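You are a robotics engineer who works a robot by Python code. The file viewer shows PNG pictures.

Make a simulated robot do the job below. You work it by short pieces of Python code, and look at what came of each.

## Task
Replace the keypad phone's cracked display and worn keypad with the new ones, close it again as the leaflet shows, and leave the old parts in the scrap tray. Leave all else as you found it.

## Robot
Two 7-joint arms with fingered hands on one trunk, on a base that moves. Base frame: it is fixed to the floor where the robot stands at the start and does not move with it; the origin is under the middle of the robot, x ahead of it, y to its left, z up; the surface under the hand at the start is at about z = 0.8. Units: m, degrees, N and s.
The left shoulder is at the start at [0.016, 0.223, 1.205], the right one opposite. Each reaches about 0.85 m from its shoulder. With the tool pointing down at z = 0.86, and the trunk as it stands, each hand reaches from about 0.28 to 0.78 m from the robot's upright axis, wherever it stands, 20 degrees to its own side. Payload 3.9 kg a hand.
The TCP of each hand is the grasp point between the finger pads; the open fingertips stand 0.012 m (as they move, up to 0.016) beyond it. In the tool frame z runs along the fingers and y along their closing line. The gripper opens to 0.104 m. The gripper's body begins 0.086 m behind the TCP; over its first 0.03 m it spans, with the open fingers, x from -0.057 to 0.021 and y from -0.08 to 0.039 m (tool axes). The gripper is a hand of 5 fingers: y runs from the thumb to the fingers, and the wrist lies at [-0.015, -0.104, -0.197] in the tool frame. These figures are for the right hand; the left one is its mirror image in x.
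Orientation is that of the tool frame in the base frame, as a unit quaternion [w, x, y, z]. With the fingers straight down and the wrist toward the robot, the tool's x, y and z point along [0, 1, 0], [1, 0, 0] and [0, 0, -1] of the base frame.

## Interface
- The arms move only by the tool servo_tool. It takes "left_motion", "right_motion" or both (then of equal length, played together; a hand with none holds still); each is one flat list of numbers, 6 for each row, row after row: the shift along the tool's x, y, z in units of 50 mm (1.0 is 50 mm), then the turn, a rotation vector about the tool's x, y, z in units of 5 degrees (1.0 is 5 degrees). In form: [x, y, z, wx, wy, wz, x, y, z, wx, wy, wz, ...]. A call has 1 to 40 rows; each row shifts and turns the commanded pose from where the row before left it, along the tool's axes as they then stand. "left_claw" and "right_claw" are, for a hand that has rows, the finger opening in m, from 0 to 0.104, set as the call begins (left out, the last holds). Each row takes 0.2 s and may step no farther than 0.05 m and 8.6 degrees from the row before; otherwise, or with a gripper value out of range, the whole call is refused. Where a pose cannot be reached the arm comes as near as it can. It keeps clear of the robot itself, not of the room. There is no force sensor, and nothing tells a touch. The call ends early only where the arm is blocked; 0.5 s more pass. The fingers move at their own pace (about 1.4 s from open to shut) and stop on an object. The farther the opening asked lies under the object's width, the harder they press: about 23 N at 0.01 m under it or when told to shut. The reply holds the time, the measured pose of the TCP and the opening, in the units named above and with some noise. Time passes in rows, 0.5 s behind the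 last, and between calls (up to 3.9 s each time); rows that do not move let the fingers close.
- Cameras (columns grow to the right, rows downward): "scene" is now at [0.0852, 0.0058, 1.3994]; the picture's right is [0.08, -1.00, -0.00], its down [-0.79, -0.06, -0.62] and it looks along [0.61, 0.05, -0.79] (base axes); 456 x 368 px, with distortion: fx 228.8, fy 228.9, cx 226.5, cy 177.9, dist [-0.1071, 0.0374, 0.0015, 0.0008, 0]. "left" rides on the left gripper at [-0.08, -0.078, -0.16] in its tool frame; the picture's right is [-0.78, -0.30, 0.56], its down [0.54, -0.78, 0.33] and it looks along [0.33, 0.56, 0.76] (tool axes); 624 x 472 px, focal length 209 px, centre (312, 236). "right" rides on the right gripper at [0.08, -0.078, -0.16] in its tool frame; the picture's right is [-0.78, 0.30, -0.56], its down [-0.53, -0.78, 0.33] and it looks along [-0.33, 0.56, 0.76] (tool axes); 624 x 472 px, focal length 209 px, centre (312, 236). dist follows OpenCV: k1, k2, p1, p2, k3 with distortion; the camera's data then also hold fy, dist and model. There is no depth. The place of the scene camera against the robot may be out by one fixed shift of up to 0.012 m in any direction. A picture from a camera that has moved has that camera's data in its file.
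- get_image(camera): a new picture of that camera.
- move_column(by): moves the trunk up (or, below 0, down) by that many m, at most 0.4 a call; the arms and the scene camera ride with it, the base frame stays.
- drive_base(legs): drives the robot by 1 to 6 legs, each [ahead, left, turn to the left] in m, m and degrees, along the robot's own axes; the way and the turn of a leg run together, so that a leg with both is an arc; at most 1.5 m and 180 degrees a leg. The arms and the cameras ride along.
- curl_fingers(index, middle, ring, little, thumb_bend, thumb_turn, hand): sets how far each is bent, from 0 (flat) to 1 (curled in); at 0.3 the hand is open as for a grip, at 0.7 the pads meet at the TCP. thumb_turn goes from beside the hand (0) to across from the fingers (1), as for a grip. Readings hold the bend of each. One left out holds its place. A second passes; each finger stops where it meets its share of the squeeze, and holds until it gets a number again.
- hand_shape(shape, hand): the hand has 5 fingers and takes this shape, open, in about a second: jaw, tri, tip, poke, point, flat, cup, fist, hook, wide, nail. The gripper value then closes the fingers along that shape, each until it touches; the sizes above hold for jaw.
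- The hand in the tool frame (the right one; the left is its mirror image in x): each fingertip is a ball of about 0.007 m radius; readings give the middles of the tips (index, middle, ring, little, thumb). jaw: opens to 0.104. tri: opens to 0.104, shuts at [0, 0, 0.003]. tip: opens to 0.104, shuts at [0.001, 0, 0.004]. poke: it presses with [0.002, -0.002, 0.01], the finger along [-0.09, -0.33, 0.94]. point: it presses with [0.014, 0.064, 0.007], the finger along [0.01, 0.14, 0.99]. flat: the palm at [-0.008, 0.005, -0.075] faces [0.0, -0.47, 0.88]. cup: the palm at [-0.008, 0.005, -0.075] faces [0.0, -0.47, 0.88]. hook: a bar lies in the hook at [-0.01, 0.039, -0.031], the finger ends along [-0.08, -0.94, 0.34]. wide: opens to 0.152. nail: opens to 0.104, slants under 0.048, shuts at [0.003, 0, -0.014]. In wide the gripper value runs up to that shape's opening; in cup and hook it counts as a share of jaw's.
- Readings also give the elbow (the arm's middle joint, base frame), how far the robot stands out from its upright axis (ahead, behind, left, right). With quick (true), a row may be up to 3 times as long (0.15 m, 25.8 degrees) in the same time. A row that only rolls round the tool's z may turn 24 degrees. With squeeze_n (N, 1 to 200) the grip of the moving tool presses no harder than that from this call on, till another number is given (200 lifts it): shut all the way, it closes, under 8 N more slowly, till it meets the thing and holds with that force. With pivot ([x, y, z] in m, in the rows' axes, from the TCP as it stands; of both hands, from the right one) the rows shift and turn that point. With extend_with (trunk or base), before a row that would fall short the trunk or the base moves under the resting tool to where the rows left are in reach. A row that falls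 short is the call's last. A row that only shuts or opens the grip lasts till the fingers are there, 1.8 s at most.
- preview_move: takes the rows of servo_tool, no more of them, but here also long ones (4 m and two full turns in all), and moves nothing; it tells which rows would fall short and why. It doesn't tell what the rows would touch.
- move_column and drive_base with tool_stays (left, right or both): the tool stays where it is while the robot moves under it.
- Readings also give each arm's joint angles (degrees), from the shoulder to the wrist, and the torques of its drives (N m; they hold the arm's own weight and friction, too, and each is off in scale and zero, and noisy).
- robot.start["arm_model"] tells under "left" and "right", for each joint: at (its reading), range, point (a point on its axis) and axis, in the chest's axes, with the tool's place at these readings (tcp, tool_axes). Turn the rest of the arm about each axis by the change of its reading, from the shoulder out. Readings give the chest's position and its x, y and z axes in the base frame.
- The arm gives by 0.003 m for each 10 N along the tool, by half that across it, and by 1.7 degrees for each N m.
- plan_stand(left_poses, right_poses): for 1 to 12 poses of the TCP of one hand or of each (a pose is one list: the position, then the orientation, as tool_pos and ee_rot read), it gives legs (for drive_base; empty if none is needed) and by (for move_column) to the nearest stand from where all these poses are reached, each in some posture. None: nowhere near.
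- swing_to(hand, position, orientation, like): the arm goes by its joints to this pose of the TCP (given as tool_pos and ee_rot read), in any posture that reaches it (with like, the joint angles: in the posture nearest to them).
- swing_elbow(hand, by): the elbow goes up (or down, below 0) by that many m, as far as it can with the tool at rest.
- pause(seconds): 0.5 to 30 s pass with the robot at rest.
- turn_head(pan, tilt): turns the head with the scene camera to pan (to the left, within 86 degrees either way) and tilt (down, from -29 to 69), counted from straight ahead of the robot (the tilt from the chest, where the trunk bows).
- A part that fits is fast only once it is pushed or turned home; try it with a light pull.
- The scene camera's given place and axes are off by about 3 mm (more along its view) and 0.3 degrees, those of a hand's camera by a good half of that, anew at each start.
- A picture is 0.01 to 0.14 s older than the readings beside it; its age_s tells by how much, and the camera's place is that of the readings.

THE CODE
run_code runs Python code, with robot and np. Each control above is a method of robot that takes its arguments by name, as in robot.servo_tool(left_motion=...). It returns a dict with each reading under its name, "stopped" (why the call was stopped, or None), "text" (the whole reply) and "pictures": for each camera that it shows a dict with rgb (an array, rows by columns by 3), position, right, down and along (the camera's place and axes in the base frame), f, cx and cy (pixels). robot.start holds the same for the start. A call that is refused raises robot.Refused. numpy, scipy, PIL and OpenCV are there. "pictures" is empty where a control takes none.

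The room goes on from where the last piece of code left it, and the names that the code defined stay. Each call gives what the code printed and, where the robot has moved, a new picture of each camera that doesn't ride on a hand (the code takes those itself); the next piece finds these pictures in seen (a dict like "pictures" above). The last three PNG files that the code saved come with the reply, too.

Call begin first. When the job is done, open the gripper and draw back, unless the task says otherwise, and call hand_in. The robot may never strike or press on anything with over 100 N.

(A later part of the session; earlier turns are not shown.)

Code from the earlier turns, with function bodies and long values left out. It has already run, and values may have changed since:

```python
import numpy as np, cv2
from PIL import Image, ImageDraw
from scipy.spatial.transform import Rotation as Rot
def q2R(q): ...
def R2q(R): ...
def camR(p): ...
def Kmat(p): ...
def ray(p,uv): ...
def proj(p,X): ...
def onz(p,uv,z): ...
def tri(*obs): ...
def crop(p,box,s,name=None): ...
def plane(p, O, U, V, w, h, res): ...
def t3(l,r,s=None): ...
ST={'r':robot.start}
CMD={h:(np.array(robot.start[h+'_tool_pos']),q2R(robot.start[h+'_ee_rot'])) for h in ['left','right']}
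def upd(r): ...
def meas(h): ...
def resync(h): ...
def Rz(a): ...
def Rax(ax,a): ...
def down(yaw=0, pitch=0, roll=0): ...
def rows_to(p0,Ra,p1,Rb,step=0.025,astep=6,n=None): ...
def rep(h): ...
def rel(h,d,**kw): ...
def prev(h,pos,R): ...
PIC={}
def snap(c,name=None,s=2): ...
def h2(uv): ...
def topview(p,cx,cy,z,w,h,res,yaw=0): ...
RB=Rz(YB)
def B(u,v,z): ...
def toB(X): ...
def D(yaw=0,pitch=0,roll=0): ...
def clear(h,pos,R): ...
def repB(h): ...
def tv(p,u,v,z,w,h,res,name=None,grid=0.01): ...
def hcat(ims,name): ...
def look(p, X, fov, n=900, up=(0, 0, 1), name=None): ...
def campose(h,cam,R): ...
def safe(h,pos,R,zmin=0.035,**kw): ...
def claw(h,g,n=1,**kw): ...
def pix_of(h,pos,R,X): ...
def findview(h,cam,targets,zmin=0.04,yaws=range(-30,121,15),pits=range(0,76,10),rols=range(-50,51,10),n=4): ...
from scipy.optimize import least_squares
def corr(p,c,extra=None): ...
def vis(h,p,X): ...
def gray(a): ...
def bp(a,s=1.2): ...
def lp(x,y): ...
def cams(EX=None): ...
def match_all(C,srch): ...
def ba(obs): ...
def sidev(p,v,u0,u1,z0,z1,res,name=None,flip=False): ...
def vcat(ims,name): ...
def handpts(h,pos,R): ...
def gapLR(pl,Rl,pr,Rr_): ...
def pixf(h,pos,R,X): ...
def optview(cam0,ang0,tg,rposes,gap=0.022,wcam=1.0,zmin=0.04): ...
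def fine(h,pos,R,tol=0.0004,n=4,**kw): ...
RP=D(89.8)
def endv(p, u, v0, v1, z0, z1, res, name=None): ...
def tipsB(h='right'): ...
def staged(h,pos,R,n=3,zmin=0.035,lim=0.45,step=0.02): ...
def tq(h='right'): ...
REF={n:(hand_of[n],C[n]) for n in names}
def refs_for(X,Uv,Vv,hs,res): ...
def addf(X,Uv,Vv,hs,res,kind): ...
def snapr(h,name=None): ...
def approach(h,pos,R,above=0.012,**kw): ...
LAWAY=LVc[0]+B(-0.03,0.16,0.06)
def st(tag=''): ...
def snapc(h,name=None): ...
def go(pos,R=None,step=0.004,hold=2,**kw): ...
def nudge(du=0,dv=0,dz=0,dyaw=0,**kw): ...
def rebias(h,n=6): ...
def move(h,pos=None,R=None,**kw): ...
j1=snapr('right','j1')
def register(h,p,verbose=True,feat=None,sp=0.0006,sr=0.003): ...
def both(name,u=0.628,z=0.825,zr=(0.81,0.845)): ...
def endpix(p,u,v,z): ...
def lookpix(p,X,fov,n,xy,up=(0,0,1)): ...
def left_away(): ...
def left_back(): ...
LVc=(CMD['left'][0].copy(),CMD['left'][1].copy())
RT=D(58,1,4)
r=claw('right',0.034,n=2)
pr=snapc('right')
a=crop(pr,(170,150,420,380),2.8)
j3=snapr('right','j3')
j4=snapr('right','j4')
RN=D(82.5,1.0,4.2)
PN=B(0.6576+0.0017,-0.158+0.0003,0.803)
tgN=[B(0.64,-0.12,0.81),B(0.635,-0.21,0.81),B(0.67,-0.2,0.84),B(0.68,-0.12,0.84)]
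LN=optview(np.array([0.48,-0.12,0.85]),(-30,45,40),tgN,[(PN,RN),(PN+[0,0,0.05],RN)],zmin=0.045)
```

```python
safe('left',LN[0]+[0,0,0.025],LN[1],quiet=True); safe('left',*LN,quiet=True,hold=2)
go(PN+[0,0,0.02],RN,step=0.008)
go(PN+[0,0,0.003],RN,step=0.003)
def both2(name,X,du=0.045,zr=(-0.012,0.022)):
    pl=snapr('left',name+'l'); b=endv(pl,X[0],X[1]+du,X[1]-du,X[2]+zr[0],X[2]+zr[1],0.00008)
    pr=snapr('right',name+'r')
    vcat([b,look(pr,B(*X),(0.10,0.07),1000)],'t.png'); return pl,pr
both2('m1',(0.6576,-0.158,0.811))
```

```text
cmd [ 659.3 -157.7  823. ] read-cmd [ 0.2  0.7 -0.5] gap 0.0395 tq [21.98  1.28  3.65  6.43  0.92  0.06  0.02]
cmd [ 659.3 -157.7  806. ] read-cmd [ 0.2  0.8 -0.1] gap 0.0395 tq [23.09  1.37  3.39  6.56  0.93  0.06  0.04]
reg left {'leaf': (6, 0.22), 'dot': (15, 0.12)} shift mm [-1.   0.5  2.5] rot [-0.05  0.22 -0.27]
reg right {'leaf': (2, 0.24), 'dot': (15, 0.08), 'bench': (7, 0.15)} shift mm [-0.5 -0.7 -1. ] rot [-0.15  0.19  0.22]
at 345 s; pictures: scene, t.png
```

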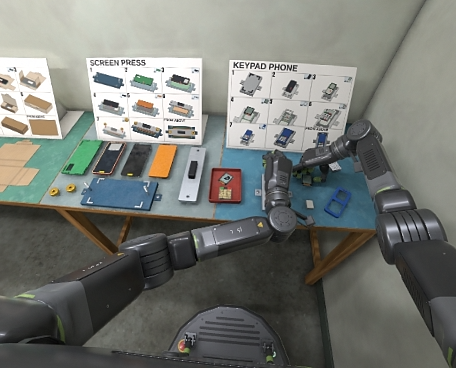

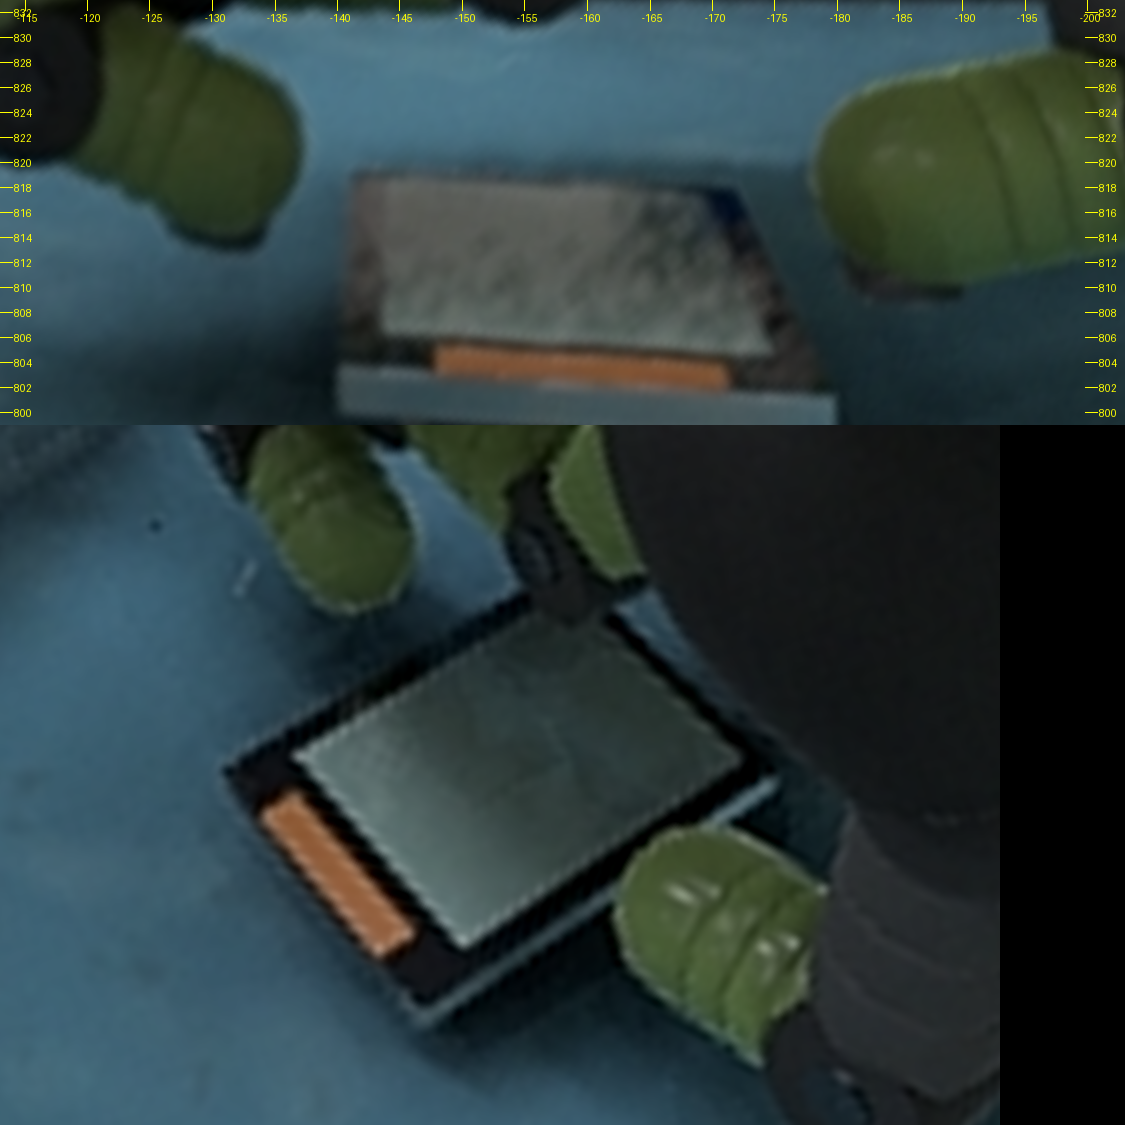

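```python
from scipy.ndimage import map_coordinates, gaussian_filter1d
def poseR(x): return RB@Rot.from_euler('ZYX',[x[5],x[4],x[3]],degrees=True).as_matrix()
def W(x,P): return B(*(np.array(x[:3])/1000))+(np.array(P,float)/1000)@poseR(x).T
def chan(p,c):
    a=p['rgb'].astype(np.float32)
    return {'g':a.mean(2),'o':a[...,0]-a[...,2],'b':a[...,2]-a[...,0],'G':a[...,1]-0.5*(a[...,0]+a[...,2]),'R':a[...,0]}[c]
def rectsegs(a0,a1,b0,b1,c,ch,sign,sides='nflr',inset=1.0):
    # sign=+1: inside brighter than outside ; entry: (P0,P1,outward normal,channel,sign of gradient outward)
    o=[]
    if 'n' in sides: o.append(((a0,b0+inset,c),(a0,b1-inset,c),(-1,0,0),ch,-sign))
    if 'f' in sides: o.append(((a1,b0+inset,c),(a1,b1-inset,c),(1,0,0),ch,-sign))
    if 'r' in sides: o.append(((a0+inset,b0,c),(a1-inset,b0,c),(0,-1,0),ch,-sign))
    if 'l' in sides: o.append(((a0+inset,b1,c),(a1-inset,b1,c),(0,1,0),ch,-sign))
    return o
def findedges(p,x,segs,srch,thr=4,piece=3.0,mask=None):
    out=[]; chs={}
    for si,(P0,P1,N,ch,sg) in enumerate(segs):
        if ch not in chs: chs[ch]=chan(p,ch)
        P0,P1,N=map(lambda t:np.array(t,float),(P0,P1,N)); Ls=np.linalg.norm(P1-P0); n=max(1,int(round(Ls/piece)))
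        for k in range(n):
            Ps=P0+(P1-P0)*((k+np.linspace(0,1,9)[:,None])/n); Pm=Ps[4]
            if mask is not None and mask(Pm): continue
            uv=proj(p,W(x,Ps)); t=uv[-1]-uv[0]; t/=np.linalg.norm(t); nn=np.array([-t[1],t[0]])
            d=(proj(p,W(x,Pm+N))-uv[4])@nn
            if d<0: nn=-nn; d=-d
            if uv.min()<4 or uv[:,0].max()>619 or uv[:,1].max()>467: continue
            s=np.arange(-srch-1,srch+1.01,0.1); Q=uv[None]+s[:,None,None]*nn
            prof=map_coordinates(chs[ch],[Q[...,1],Q[...,0]],order=1).mean(1)
            g=gaussian_filter1d(prof,5,order=1,mode='nearest')*10*sg; i=10+np.argmax(g[10:-10])
            if g[i]<thr or i<=10 or i>=len(g)-11: continue
            out.append((Pm,uv[4]+s[i]*nn,nn,g[i],si,d))
    return out
def fitpose(x0,obs,sig=(5,5,5,5,5,5),srchs=(2.5,1.5,1.0),draw=None,verbose=True):
    x0=np.array(x0,float); x=x0.copy()
    for srch in srchs:
        E=[(o[0],findedges(o[0],x,o[1],srch,**(o[2] if len(o)>2 else {}))) for o in obs]
        def res(x): return [np.array([(proj(p,W(x,e[0]))-e[1])@e[2] for e in Es]) for p,Es in E]
        def f(x):
            r=np.concatenate(res(x))/0.15
            return np.r_[np.sign(r)*np.sqrt(2*np.log1p(r*r/2)+1e-12) if srch<2 else np.sign(r)*np.sqrt(2*(np.sqrt(1+r*r)-1)+1e-12),(x-x0)/np.array(sig)]
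        s=least_squares(f,x,diff_step=None,x_scale=1.0); x=s.x
    sd=np.sqrt(np.diag(np.linalg.inv(s.jac.T@s.jac)))
    if verbose: print('pose u %.2f v %.2f z %.2f | left-up %.2f far-down %.2f yaw %.2f'%tuple(x),'sd',np.round(sd,2),[(len(r),round(float(np.median(np.abs(r))),2)) for r in res(x) if len(r)])
    if draw:
        ims=[]
        for (p,Es),o in zip(E,obs):
            pts=np.array([proj(p,W(x,P)) for sg in o[1] for P in sg[:2]]); lo=np.floor(pts.min(0)-8).astype(int); hi=np.ceil(pts.max(0)+8).astype(int)
            sc=min(700/(hi-lo)); im=crop(p,(*lo,*hi),sc); d=ImageDraw.Draw(im); T=lambda q:tuple((q-lo+0.5)*sc)
            for sg in o[1]: d.line([T(proj(p,W(x,sg[0]))),T(proj(p,W(x,sg[1])))],fill=(255,0,255))
            for e in Es: a,b=T(e[1]); d.ellipse([a-2,b-2,a+2,b+2],fill=(255,255,0))
            ims.append(im)
        hcat(ims,draw)
    return x,E,res(x)
def segres(E,R_):
    for (p,Es),r in zip(E,R_):
        print({si:round(float(np.median([-rr/e[5] for e,rr in zip(Es,r) if e[4]==si])),2) for si in sorted(set(e[4] for e in Es))})
DISP=rectsegs(-15.25,20.15,-14.25,14.25,0,'g',1)+rectsegs(-22,-17.55,-10.15,10.15,0,'o',1,'flr',0.7)
x,E,R_=fitpose([657.6,-158,811.3,0,0,-7.5],[(j4,DISP),(PIC['m1r'],DISP),(PIC['m1l'],DISP)],draw='t.png'); segres(E,R_)
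XD0=x
pl,pr=PIC['m1l'],PIC['m1r']; X0=B(0.6576,-0.158,0.811)
for nm,l,r_ in [('index',(-0.1307,0.8210),(352,550-425)),('thumb',(-0.1860,0.8190),(690,900-425))]:
    X,e=tri((pl,endpix(pl,0.6576,*l)),(pr,lookpix(pr,X0,(0.10,0.07),1000,r_))); print(nm,toB(X),e)
```

```text
pose u 657.61 v -157.86 z 811.65 | left-up 0.06 far-down 0.42 yaw -8.21 sd [0.03 0.02 0.03 0.17 0.07 0.1 ] [(48, 0.09), (46, 0.11), (46, 0.24)]
{0: 0.08, 1: -0.08, 2: 0.02, 3: -0.29, 4: -0.01, 5: 0.25, 6: 0.06}
{0: -0.08, 1: 0.17, 2: -0.28, 3: -0.02, 4: 0.17, 5: 0.01, 6: 0.28}
{0: 0.14, 1: 0.05, 2: -0.33, 3: -0.24, 4: 0.12, 5: -0.04, 6: 0.31}
index [ 0.6631 -0.1312  0.8191] [0.17, 0.17]
thumb [ 0.6551 -0.1846  0.8201] [0.51, 0.51]
at 345 s; pictures: none, as the robot has not moved
```

```python
nudge(du=-0.5,dz=-3.0,dyaw=-0.3,step=0.001)
r=claw('right',0.0,squeeze_n=5); r=claw('right',0.0,n=3); print(r['right_finger_gap'],tq(),np.array(r['right_fingertips'])[[0,4]])
pl,pr=both2('m2',(0.6576,-0.158,0.811)); a=Image.open('t.png').copy().crop((0,0,1125,425))
x,E,R_=fitpose(XD0,[(pr,DISP),(pl,DISP)],srchs=(3.5,2,1))
nudge(dz=3,step=0.001)
pl,pr=both2('m3',(0.6576,-0.158,0.814)); vcat([a,Image.open('t.png').copy()],'t.png')
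x,E,R_=fitpose(x+[0,0,3,0,0,0],[(pr,DISP),(pl,DISP)],srchs=(3.5,2,1))
```

```text
cmd [ 658.8 -157.7  803. ] read-cmd [-0.6  0.7 -1.5] gap 0.0395 tq [23.    1.95  3.49  6.47  1.01  0.04 -0.06]
0.0284 [22.92  1.48  3.28  6.61  0.96  0.04 -0.02] [[ 0.0029  0.0212 -0.0145]
 [ 0.0015 -0.0229 -0.0148]]
reg left {'leaf': (6, 0.18), 'dot': (15, 0.09)} shift mm [-1.   0.6  2.5] rot [-0.04  0.21 -0.27]
reg right {'leaf': (2, 0.19), 'dot': (15, 0.08), 'bench': (7, 0.24)} shift mm [-0.8 -1.1 -0.6] rot [-0.02  0.08  0.05]
pose u 657.23 v -158.26 z 811.64 | left-up 0.48 far-down 0.24 yaw -7.71 sd [0.04 0.03 0.03 0.17 0.08 0.13] [(44, 0.11), (44, 0.18)]
cmd [ 658.8 -157.7  806. ] read-cmd [ 0.9  0.6 -1.1] gap 0.0283 tq [22.56  0.91  3.33  6.6   1.    0.06 -0.04]
reg left {'leaf': (6, 0.17), 'dot': (15, 0.11)} shift mm [-1.   0.6  2.5] rot [-0.05  0.22 -0.27]
reg right {'leaf': (2, 0.19), 'dot': (15, 0.08), 'bench': (7, 0.29)} shift mm [-0.1 -0.7 -0.6] rot [-0.06  0.11  0.05]
pose u 658.05 v -158.05 z 814.19 | left-up 0.17 far-down -0.67 yaw -7.60 sd [0.04 0.03 0.04 0.19 0.11 0.13] [(42, 0.12), (39, 0.18)]
at 350 s; pictures: scene, t.png
```

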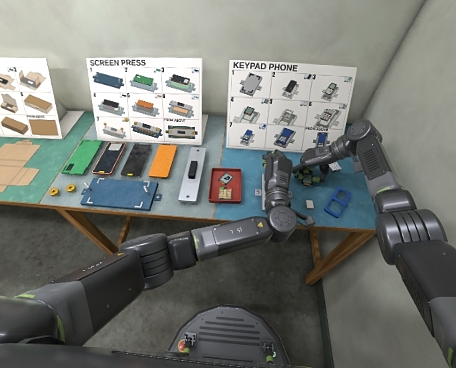

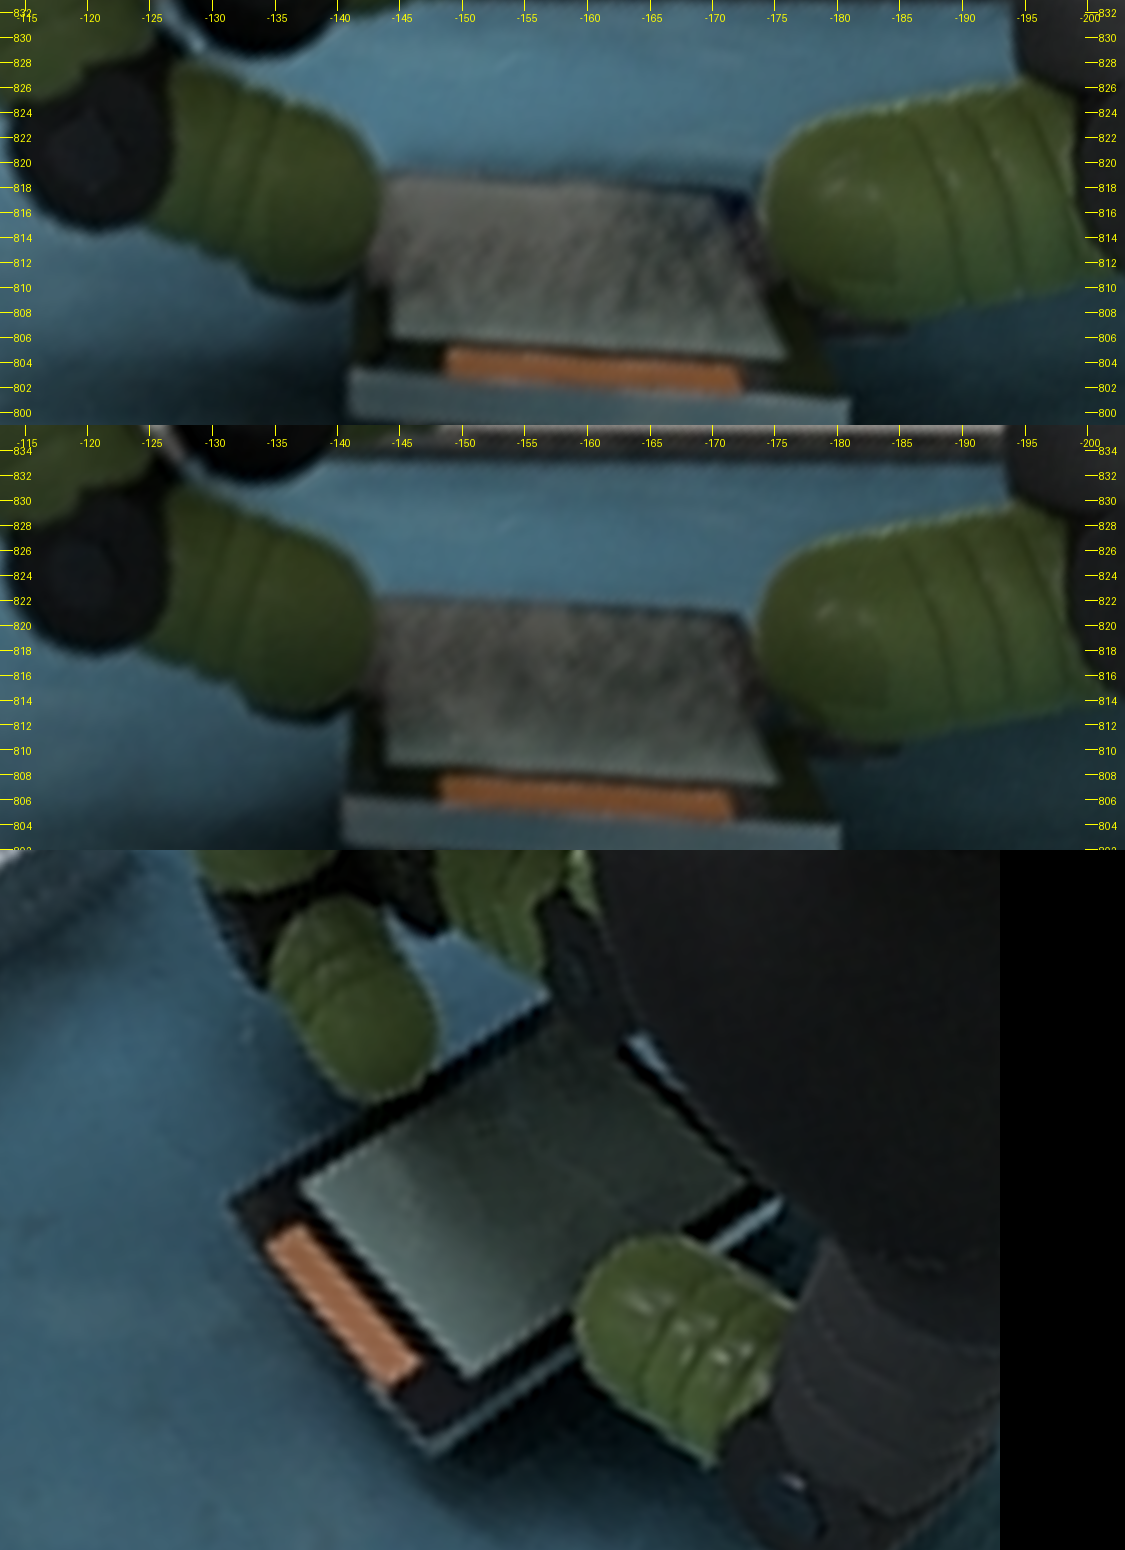

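```python
xt,E,R_=fitpose([627.9,-46.6,823.8,0,0,-0.2],[(PIC['k1r'],DISP),(PIC['k1l'],DISP)])
xt2,E,R_=fitpose([627.9,-46.6,823.8,0,0,-0.2],[(j1,DISP),(PIC['k1r'],DISP),(PIC['k1l'],DISP)])
xt3,E,R_=fitpose([627.9,-46.6,823.8,0,0,-0.2],[(j1,DISP),(PIC['k1r'],DISP)],sig=(5,5,5,0.01,0.01,5))
nudge(dz=28,step=0.004)
RS=D(89.8,1.0,4.2)
tgS=[B(0.57,-0.07,0.82),B(0.57,-0.025,0.82),B(0.655,-0.085,0.84),B(0.655,-0.015,0.84),B(0.625,-0.09,0.82)]
LS=optview(np.array([0.485,-0.01,0.88]),(-25,45,38),tgS,[(B(0.63,-0.047,z),RS) for z in (0.815,0.85)],zmin=0.045)
print(prev('left',*LS).split('\n')[0])
```

```text
pose u 627.75 v -46.41 z 824.30 | left-up -0.31 far-down 0.90 yaw -0.07 sd [0.04 0.04 0.04 0.18 0.12 0.17] [(47, 0.13), (35, 0.31)]
pose u 627.87 v -46.45 z 824.22 | left-up -0.47 far-down 0.97 yaw -0.29 sd [0.02 0.03 0.03 0.17 0.1  0.1 ] [(48, 0.1), (46, 0.13), (35, 0.34)]
pose u 627.98 v -46.44 z 823.85 | left-up -0.00 far-down 0.00 yaw -0.35 sd [0.03 0.03 0.07 0.01 0.01 0.1 ] [(48, 0.1), (46, 0.1)]
cmd [ 658.8 -157.7  834. ] read-cmd [ 0.4  0.8 -0.4] gap 0.0283 tq [23.18  0.83  3.68  6.1   0.92  0.2  -0.12]
cam [ 0.4579 -0.0106  0.8736] ang [-25.7053  46.5686  38.4263] tcp [0.626  0.0884 0.8783] gap 0.022000072844549055 [(array([612.,  94.]), np.float64(0.074)), (array([510., 206.]), np.float64(0.09)), (array([482., 103.]), np.float64(0.149)), (array([420., 192.]), np.float64(0.175)), (array([547.,  92.]), np.float64(0.117))] {'bench': 0.058, 'leaf': 0.155, 'wall': 0.389}
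every row is in reach
at 352 s; pictures: scene
```

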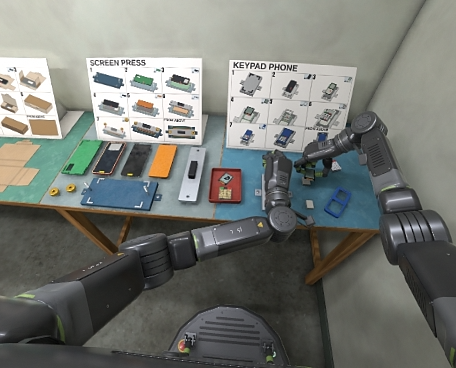

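```python
rel('left',[0,0,0.012],quiet=True); safe('left',LS[0]+[0,0,0.012],LS[1],quiet=True); safe('left',*LS,quiet=True,hold=2)
RS=D(89.55,1.0,4.2)
go(B(0.6286,-0.046,0.834),RS,step=0.008,astep=2,hold=0)
go(B(0.6286,-0.046,0.823),RS,step=0.003)
XS=np.array([627.9,-46.45,823.9,0,0,-0.25])
def dcheck(name,xg,model=None,X=None,zr=(-0.012,0.016),**kw):
    X=XS if X is None else X
    pl,pr=both2(name,X[:3]/1000,du=0.04,zr=zr)
    x,E,R_=fitpose(xg,[(pr,DISP if model is None else model),(pl,DISP if model is None else model)],srchs=(3.0,2,1),**kw)
    print('off target',np.round(x-X,2)); return x
x=dcheck('n1',XS+[0,0,7.3,0,0,0])
```

```text
cmd [628.6 -46.  834. ] read-cmd [ 0.3  1.3 -0.1] gap 0.0283 tq [22.06 -0.33  3.78  6.7   1.07  0.12 -0.1 ]
cmd [628.6 -46.  823. ] read-cmd [-0.9  1.1  0.9] gap 0.0283 tq [21.59 -0.31  3.62  7.02  0.95  0.21  0.03]
reg left {'leaf': (5, 0.15), 'dot': (14, 0.16), 'bench': (3, 0.55)} shift mm [-1.4  1.4 -0.1] rot [ 0.25 -0.07 -0.29]
reg right {'dot': (15, 0.07), 'bench': (6, 0.26)} shift mm [ 0.1  0.  -0.8] rot [ 0.08 -0.03  0.09]
pose u 626.92 v -46.06 z 832.17 | left-up -0.24 far-down -2.30 yaw -0.68 sd [0.04 0.04 0.03 0.16 0.09 0.15] [(42, 0.18), (39, 0.23)]
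off target [-0.98  0.39  8.27 -0.24 -2.3  -0.43]
at 359 s; pictures: scene, t.png
```

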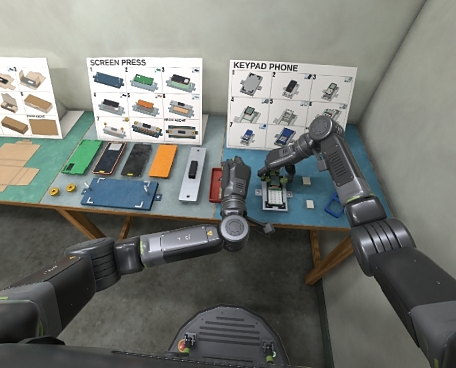

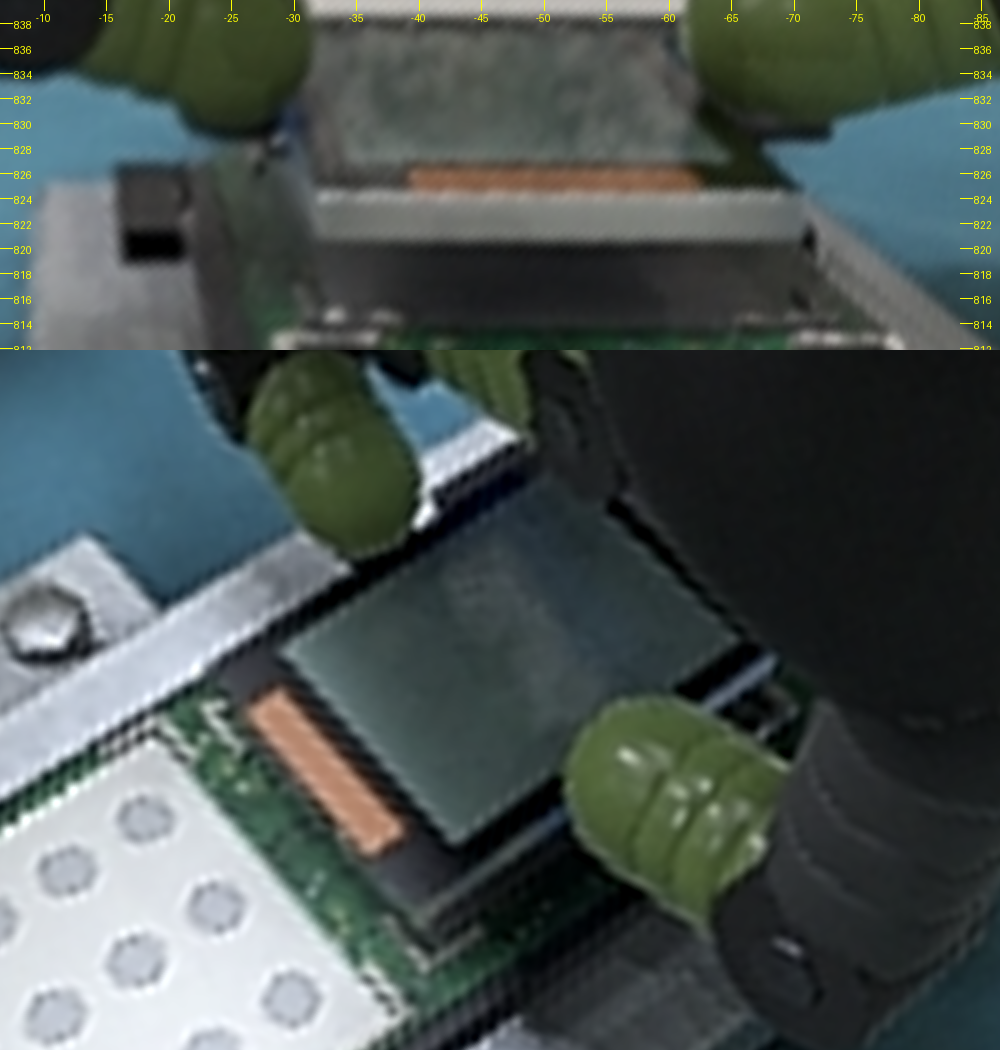

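```python
def adj(du=0,dv=0,dz=0,lu=0,fd=0,yaw=0,pivz=0.007,**kw):
    # turn about a point pivz above the TCP; lu = left side up, fd = far end down (degrees)
    dR=RB@Rot.from_euler('ZYX',[yaw,fd,lu],degrees=True).as_matrix()@RB.T
    p,R=CMD['right']; piv=p+[0,0,pivz]
    go(piv+dR@(p-piv)+B(du,dv,dz)/1000,dR@R,**{'step':0.002,**kw})
adj(du=1.0,dv=-0.4,dz=-5,fd=2.0,yaw=0.4)
x=dcheck('n2',XS+[0,0,3.3,0,0,0],draw='t2.png')
```

```text
cmd [629.4 -46.4 818. ] read-cmd [-0.6  2.6  1.4] gap 0.0283 tq [21.86  0.    3.87  6.98  0.91  0.31 -0.04]
reg left {'leaf': (5, 0.17), 'dot': (14, 0.15), 'bench': (2, 0.36)} shift mm [-1.4  1.4  0. ] rot [ 0.23 -0.05 -0.29]
reg right {'dot': (15, 0.08), 'bench': (6, 0.27)} shift mm [ 0.   0.4 -0.4] rot [ 0.14  0.09 -0.15]
pose u 628.49 v -45.60 z 828.04 | left-up -0.98 far-down -0.80 yaw 0.84 sd [0.04 0.04 0.03 0.18 0.11 0.16] [(42, 0.16), (42, 0.3)]
off target [ 0.59  0.85  4.14 -0.98 -0.8   1.09]
at 361 s; pictures: scene, t.png, t2.png
```

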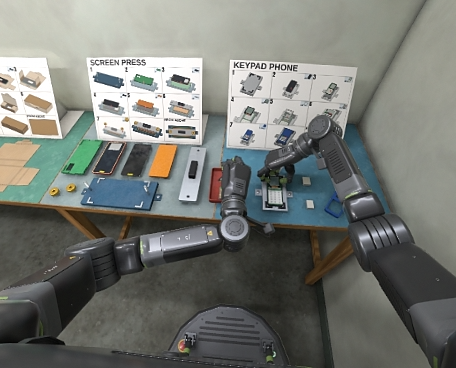

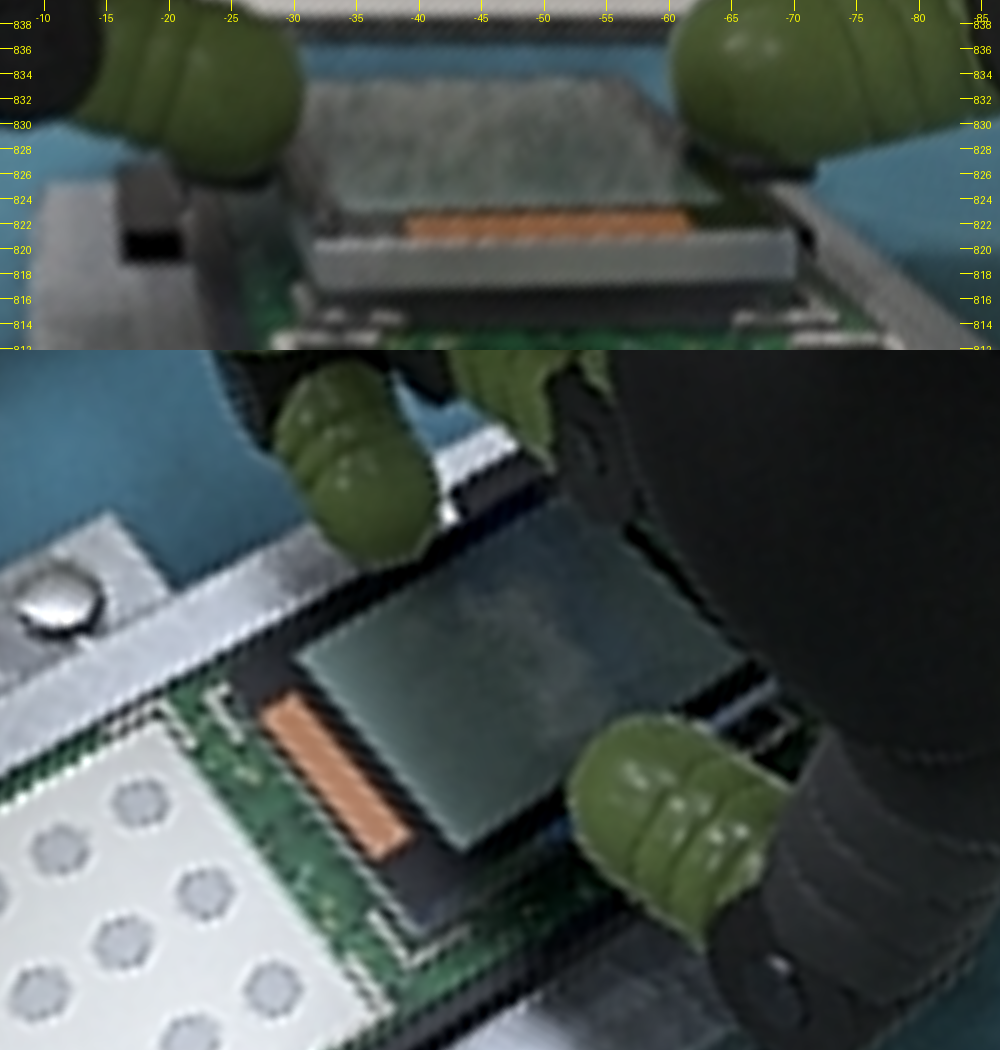

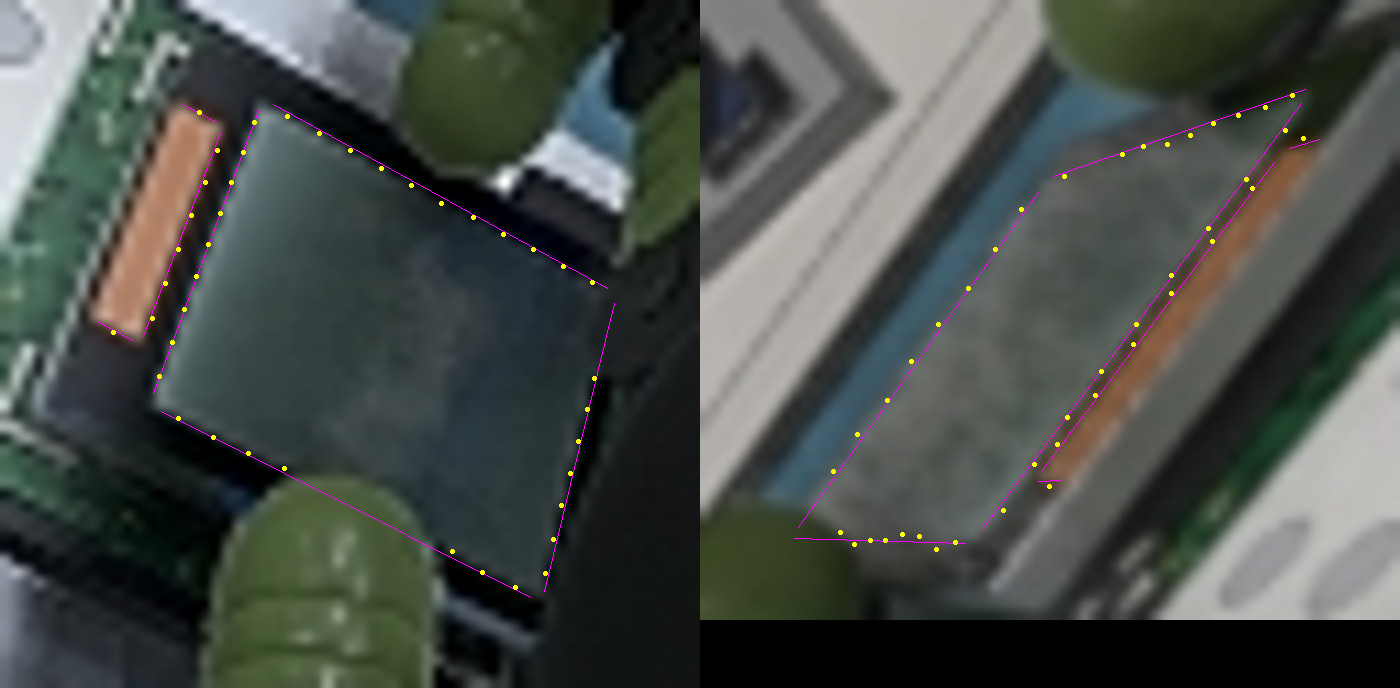

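```python
DISPL=rectsegs(-15.25,20.15,-14.25,14.25,0,'g',1,'nlr')+rectsegs(-22,-17.55,-10.15,10.15,0,'o',1,'flr',0.7)+[((-22,-16,-3),(-22,16,-3),(0,0,-1),'g',-1),((-22,17,-0.6),(-22,17,-2.4),(0,1,0),'g',-1),((-22,-17,-0.6),(-22,-17,-2.4),(0,-1,0),'g',-1),((-22,-9,0),(-22,9,0),(0,0,1),'o',1),((22,-15,0),(22,15,0),(1,0,0),'b',1)]
for n,xg in [('m1',XD0),('n2',x)]:
    xx,E,R_=fitpose(xg,[(PIC[n+'r'],DISP),(PIC[n+'l'],DISPL)]); segres(E,R_)
def dcheck(name,xg,mr=None,ml=None,X=None,zr=(-0.012,0.016),**kw):
    X=XS if X is None else X
    pl,pr=both2(name,X[:3]/1000,du=0.04,zr=zr)
    x,E,R_=fitpose(xg,[(pr,DISP if mr is None else mr),(pl,DISPL if ml is None else ml)],srchs=(2.5,1.7,1),**kw)
    print('off target',np.round(x-X,2)); return x
e=xx-XS
adj(du=-e[0],dv=-e[1],dz=-1.2,lu=-e[3]*0.8,fd=-e[4]*0.5,yaw=-e[5]*0.8)
x=dcheck('n3',XS+[0,0,3,0,0,0])
```

```text
pose u 657.78 v -157.67 z 811.63 | left-up -0.14 far-down -0.24 yaw -8.07 sd [0.04 0.03 0.03 0.15 0.07 0.11] [(46, 0.09), (66, 0.27)]
{0: 0.08, 1: -0.09, 2: -0.06, 3: -0.22, 4: 0.1, 5: 0.13, 6: 0.29}
{0: -0.13, 1: -0.11, 2: -0.39, 3: 0.53, 4: 0.23, 5: 0.08, 6: 0.48, 7: 0.03, 8: 0.1, 9: -0.01, 10: 0.28}
pose u 628.55 v -45.59 z 827.99 | left-up -1.12 far-down -1.33 yaw 0.59 sd [0.04 0.04 0.03 0.14 0.07 0.14] [(43, 0.19), (61, 0.29)]
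{0: 0.03, 1: -0.36, 2: -0.17, 3: -0.3, 4: 0.17, 5: 0.09, 6: 0.19}
{0: -0.42, 1: -0.18, 2: -0.23, 3: 1.05, 4: 0.67, 5: 0.02, 6: 0.37, 7: 0.36, 8: 0.0, 9: -0.01, 10: 0.19}
cmd [628.6 -47.2 816.8] read-cmd [-0.1  2.3  0.5] gap 0.0283 tq [22.26 -0.13  3.4   6.89  0.99  0.29 -0.06]
reg left {'leaf': (3, 0.37), 'dot': (14, 0.15), 'bench': (2, 0.3)} shift mm [-1.3  1.3 -0. ] rot [ 0.24 -0.07 -0.23]
reg right {'dot': (15, 0.08), 'bench': (6, 0.3)} shift mm [ 0.2  0.1 -1. ] rot [ 0.13  0.06 -0.29]
pose u 628.15 v -46.77 z 826.09 | left-up -0.35 far-down -0.74 yaw 0.02 sd [0.04 0.03 0.03 0.14 0.07 0.13] [(43, 0.18), (57, 0.26)]
off target [ 0.25 -0.32  2.19 -0.35 -0.74  0.27]
at 361 s; pictures: scene, t.png
```

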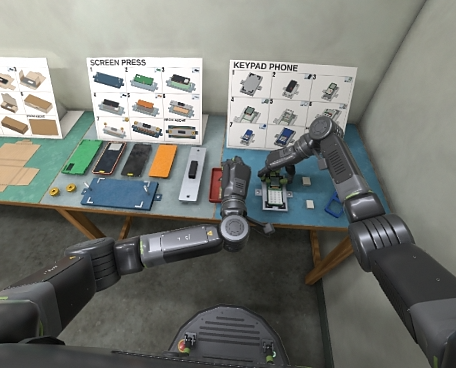

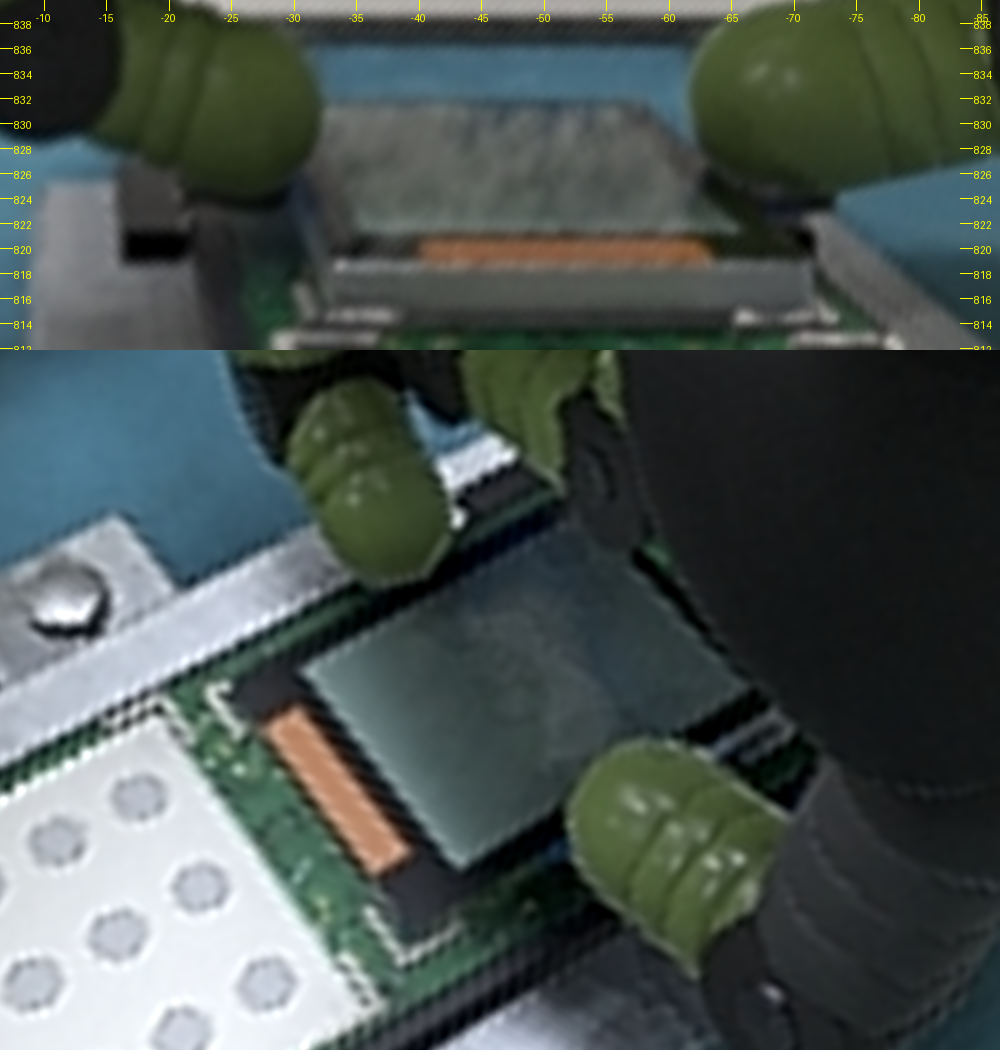

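```python
adj(du=-0.2,dv=0.15,dz=-1.2,step=0.001)
x=dcheck('n4',XS+[0,0,1,0,0,0]); Image.open('t.png').crop((0,0,1000,350)).save('t2.png')
if abs(x[0]-XS[0])<0.5 and abs(x[1]-XS[1])<0.5:
    adj(dz=-1.2,step=0.001)
    x=dcheck('n5',XS+[0,0,0.3,0,0,0])
```

```text
cmd [628.4 -47.  815.6] read-cmd [1.  2.5 0.6] gap 0.0283 tq [22.05 -0.09  3.53  6.85  0.99  0.11 -0.02]
reg left {'leaf': (4, 0.27), 'dot': (14, 0.16), 'bench': (2, 0.32)} shift mm [-1.3  1.4 -0. ] rot [ 0.21 -0.05 -0.29]
reg right {'dot': (15, 0.07), 'bench': (7, 0.44)} shift mm [ 0.2  0.5 -1.2] rot [ 0.17  0.12 -0.28]
pose u 627.92 v -46.36 z 824.97 | left-up 0.27 far-down -0.66 yaw 0.14 sd [0.04 0.03 0.03 0.12 0.08 0.15] [(43, 0.19), (55, 0.24)]
off target [ 0.02  0.09  1.07  0.27 -0.66  0.39]
cmd [628.4 -47.  814.4] read-cmd [0.3 1.6 0.2] gap 0.0283 tq [21.81 -0.19  3.25  6.08  0.74  0.09 -0.03]
reg left {'leaf': (4, 0.22), 'dot': (14, 0.18), 'bench': (2, 0.49)} shift mm [-1.5  1.4 -0. ] rot [ 0.21 -0.07 -0.28]
reg right {'dot': (15, 0.08), 'bench': (7, 0.53)} shift mm [ 0.2  0.2 -0.8] rot [ 0.18  0.09 -0.3 ]
pose u 627.90 v -46.50 z 824.22 | left-up -0.14 far-down 1.08 yaw 0.08 sd [0.04 0.04 0.04 0.15 0.12 0.14] [(43, 0.13), (46, 0.27)]
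off target [-0.   -0.05  0.32 -0.14  1.08  0.33]
at 363 s; pictures: scene, t2.png, t.png
```

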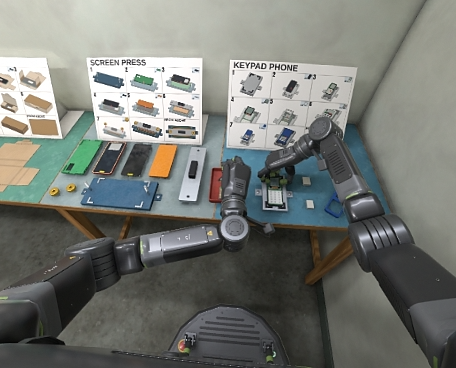

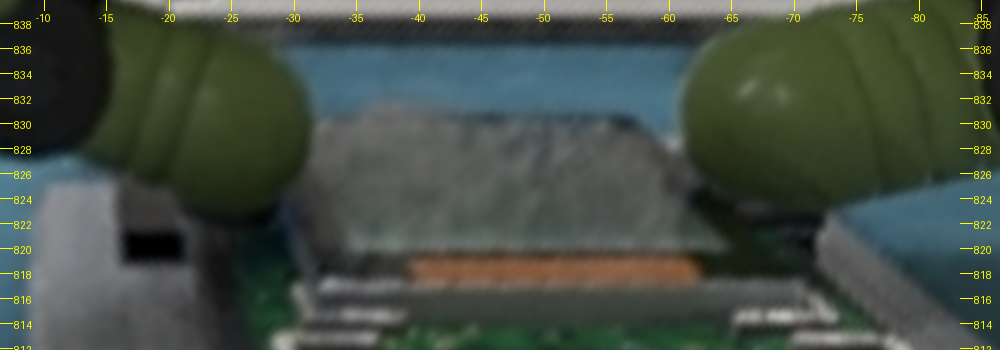

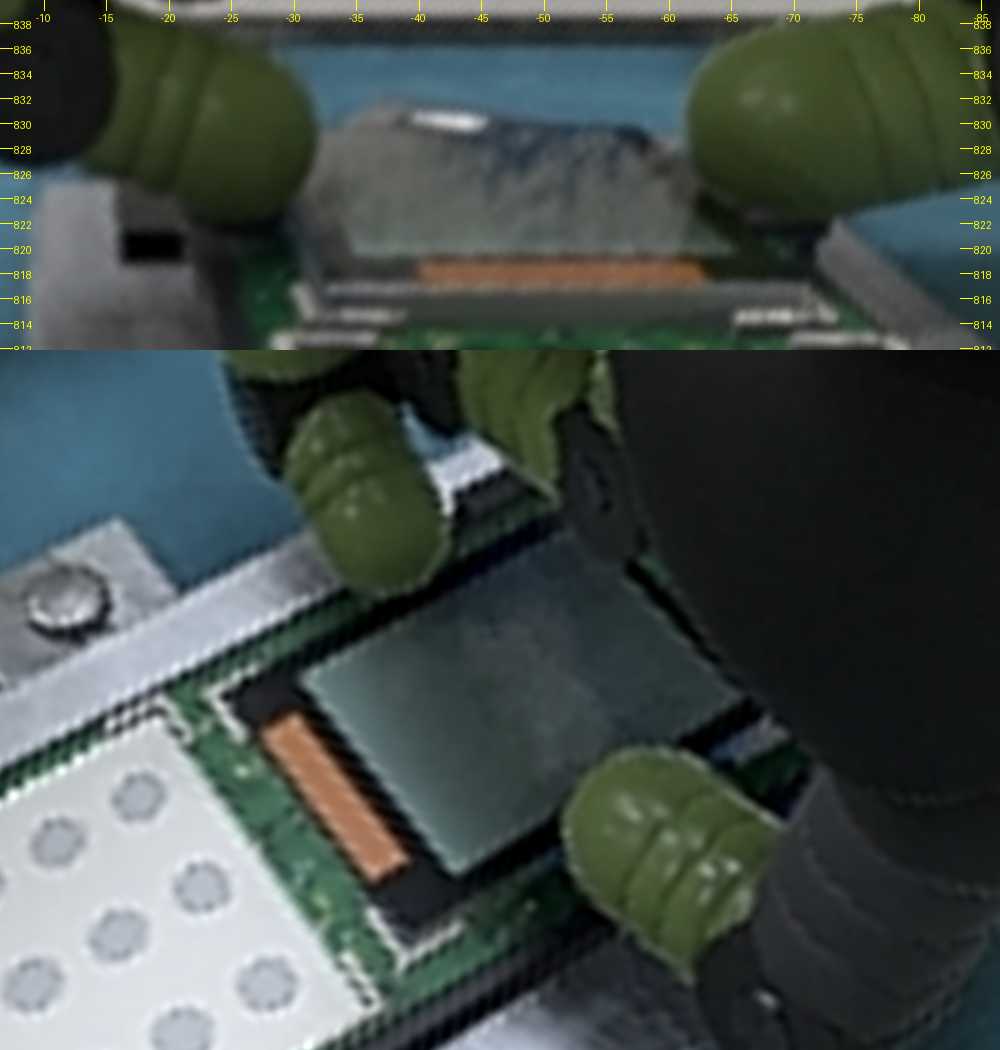

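```python
r=claw('right',0.036,n=1); r=claw('right',0.036,n=2); print(r['right_finger_gap'],tq())
nudge(dz=8,step=0.002,hold=0); nudge(dz=12,step=0.006)
x=dcheck('n6',XS+[0,0,0.3,0,0,0])
```

```text
0.0366 [22.13  0.16  3.69  6.33  0.83  0.11  0.02]
cmd [628.4 -47.  822.4] read-cmd [-0.3  2.4  0.9] gap 0.0356 tq [22.57 -0.33  3.68  6.91  0.99  0.12  0.03]
cmd [628.4 -47.  834.4] read-cmd [-0.1  2.5  1.4] gap 0.0356 tq [23.14 -0.19  3.59  6.27  1.05  0.26 -0.06]
reg left {'leaf': (4, 0.47), 'dot': (14, 0.18), 'bench': (4, 0.24)} shift mm [-1.2  1.3 -0.1] rot [ 0.23 -0.06 -0.24]
reg right {'dot': (15, 0.08), 'bench': (6, 0.25)} shift mm [-0.   0.4 -1.2] rot [ 0.21 -0.   -0.25]
pose u 627.92 v -46.70 z 824.48 | left-up 0.38 far-down 0.52 yaw 0.11 sd [0.04 0.03 0.03 0.12 0.09 0.13] [(45, 0.14), (59, 0.3)]
off target [ 0.02 -0.25  0.58  0.38  0.52  0.36]
at 367 s; pictures: scene, t.png
```

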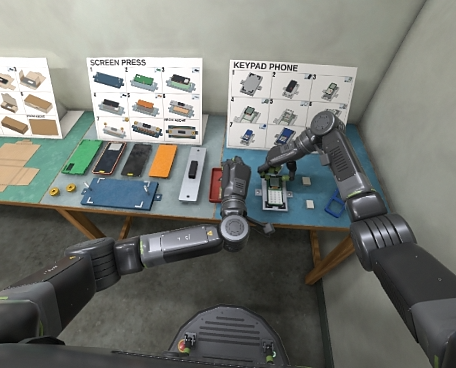

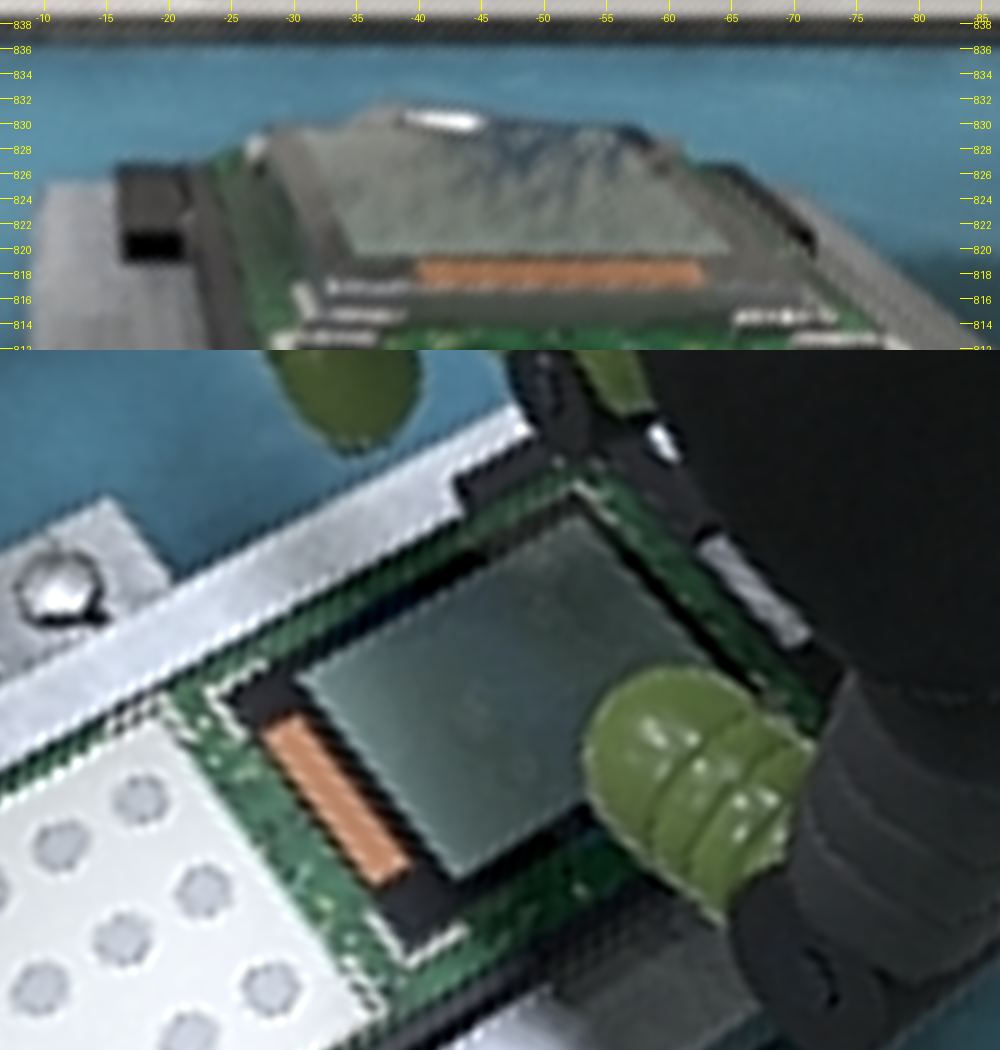

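```python
go(B(0.630,-0.0445,0.865),RP,step=0.008,astep=2)
upd(robot.hand_shape(shape='poke',hand='right')); print(ST['r']['right_fingertips'],ST['r']['right_finger_gap'])
AM=robot.start['arm_model']['right']
def jac():
    r=ST['r']; q=np.radians(np.array(r['right_joint angles'])-AM['at']); Rm=np.eye(3); t=np.zeros(3); ax=[];pt=[]
    for i in range(7):
        a=Rm@np.array(AM['axis'][i]); p=Rm@np.array(AM['point'][i])+t; ax.append(a); pt.append(p)
        dR=Rot.from_rotvec(a/np.linalg.norm(a)*q[i]).as_matrix(); Rm=dR@Rm; t=dR@(t-p)+p
    tcp=Rm@np.array(AM['tcp'])+t; Cx=np.array(r['chest axes']).T
    return np.array([toB(Cx@np.cross(a,tcp-p)) for a,p in zip(ax,pt)])
SIG=np.array([0.5,0.4,0.25,0.35,0.06,0.07,0.04])
def tqavg(n=3):
    T=[tq()]
    for i in range(n-1): move('right',quiet=True); T.append(tq())
    return np.mean(T,0)
def force(t0,n=2):
    J=jac(); d=tqavg(n)-t0
    F=-np.linalg.lstsq(J/SIG[:,None],d/SIG,rcond=None)[0]; return np.round(F,1)
go(B(0.630,-0.0445,0.838),RP,step=0.006)
t0=tqavg(4); print(jac()[:,2])
for i in range(8):
    move('right',CMD['right'][0]+[0,0,-0.0015 if i<2 else -0.001],quiet=True,hold=2); F=force(t0); print(round(CMD['right'][0][2]*1000,1),F)
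    if F[2]>5: break
x=dcheck('n7',XS+[0,0,0.3,0,0,0])
```

```text
cmd [630.  -44.5 865. ] read-cmd [-0.3  2.2  0.6] gap 0.0356 tq [21.53 -0.16  5.24  5.98  0.99  0.53 -0.06]
[[0.0017, 0.0072, 0.0046], [-0.0094, -0.004, -0.0451], [-0.0253, -0.0077, -0.0488], [-0.038, -0.0084, -0.0555], [0.0103, 0.0011, -0.0387]] 0.0
cmd [630.  -44.5 838. ] read-cmd [-0.7  2.2 -0.5] gap 0.0 tq [21.54  0.2   4.63  6.74  0.88  0.39 -0.03]
[ 0.5147 -0.0809  0.2028  0.2681  0.1016  0.0265  0.009 ]
836.5 [ 0.2 -0.1  0.3]
835.0 [-0.2 -0.3  1.8]
834.0 [-0.2  0.1  3.1]
833.0 [ 0.2 -0.4  2.2]
832.0 [-0.5 -2.1  7.4]
reg left {'leaf': (4, 0.21), 'dot': (14, 0.13), 'bench': (3, 0.26)} shift mm [-1.6  1.2  0. ] rot [ 0.28 -0.09 -0.23]
reg right {'dot': (15, 0.1), 'bench': (6, 0.47)} shift mm [ 0.4 -0.1  2.3] rot [ 0.15  0.16 -0.01]
pose u 628.21 v -45.89 z 824.33 | left-up 0.03 far-down 0.66 yaw -0.59 sd [0.05 0.03 0.04 0.14 0.1  0.15] [(32, 0.11), (55, 0.27)]
off target [ 0.31  0.56  0.43  0.03  0.66 -0.34]
at 382 s; pictures: scene, t.png
```

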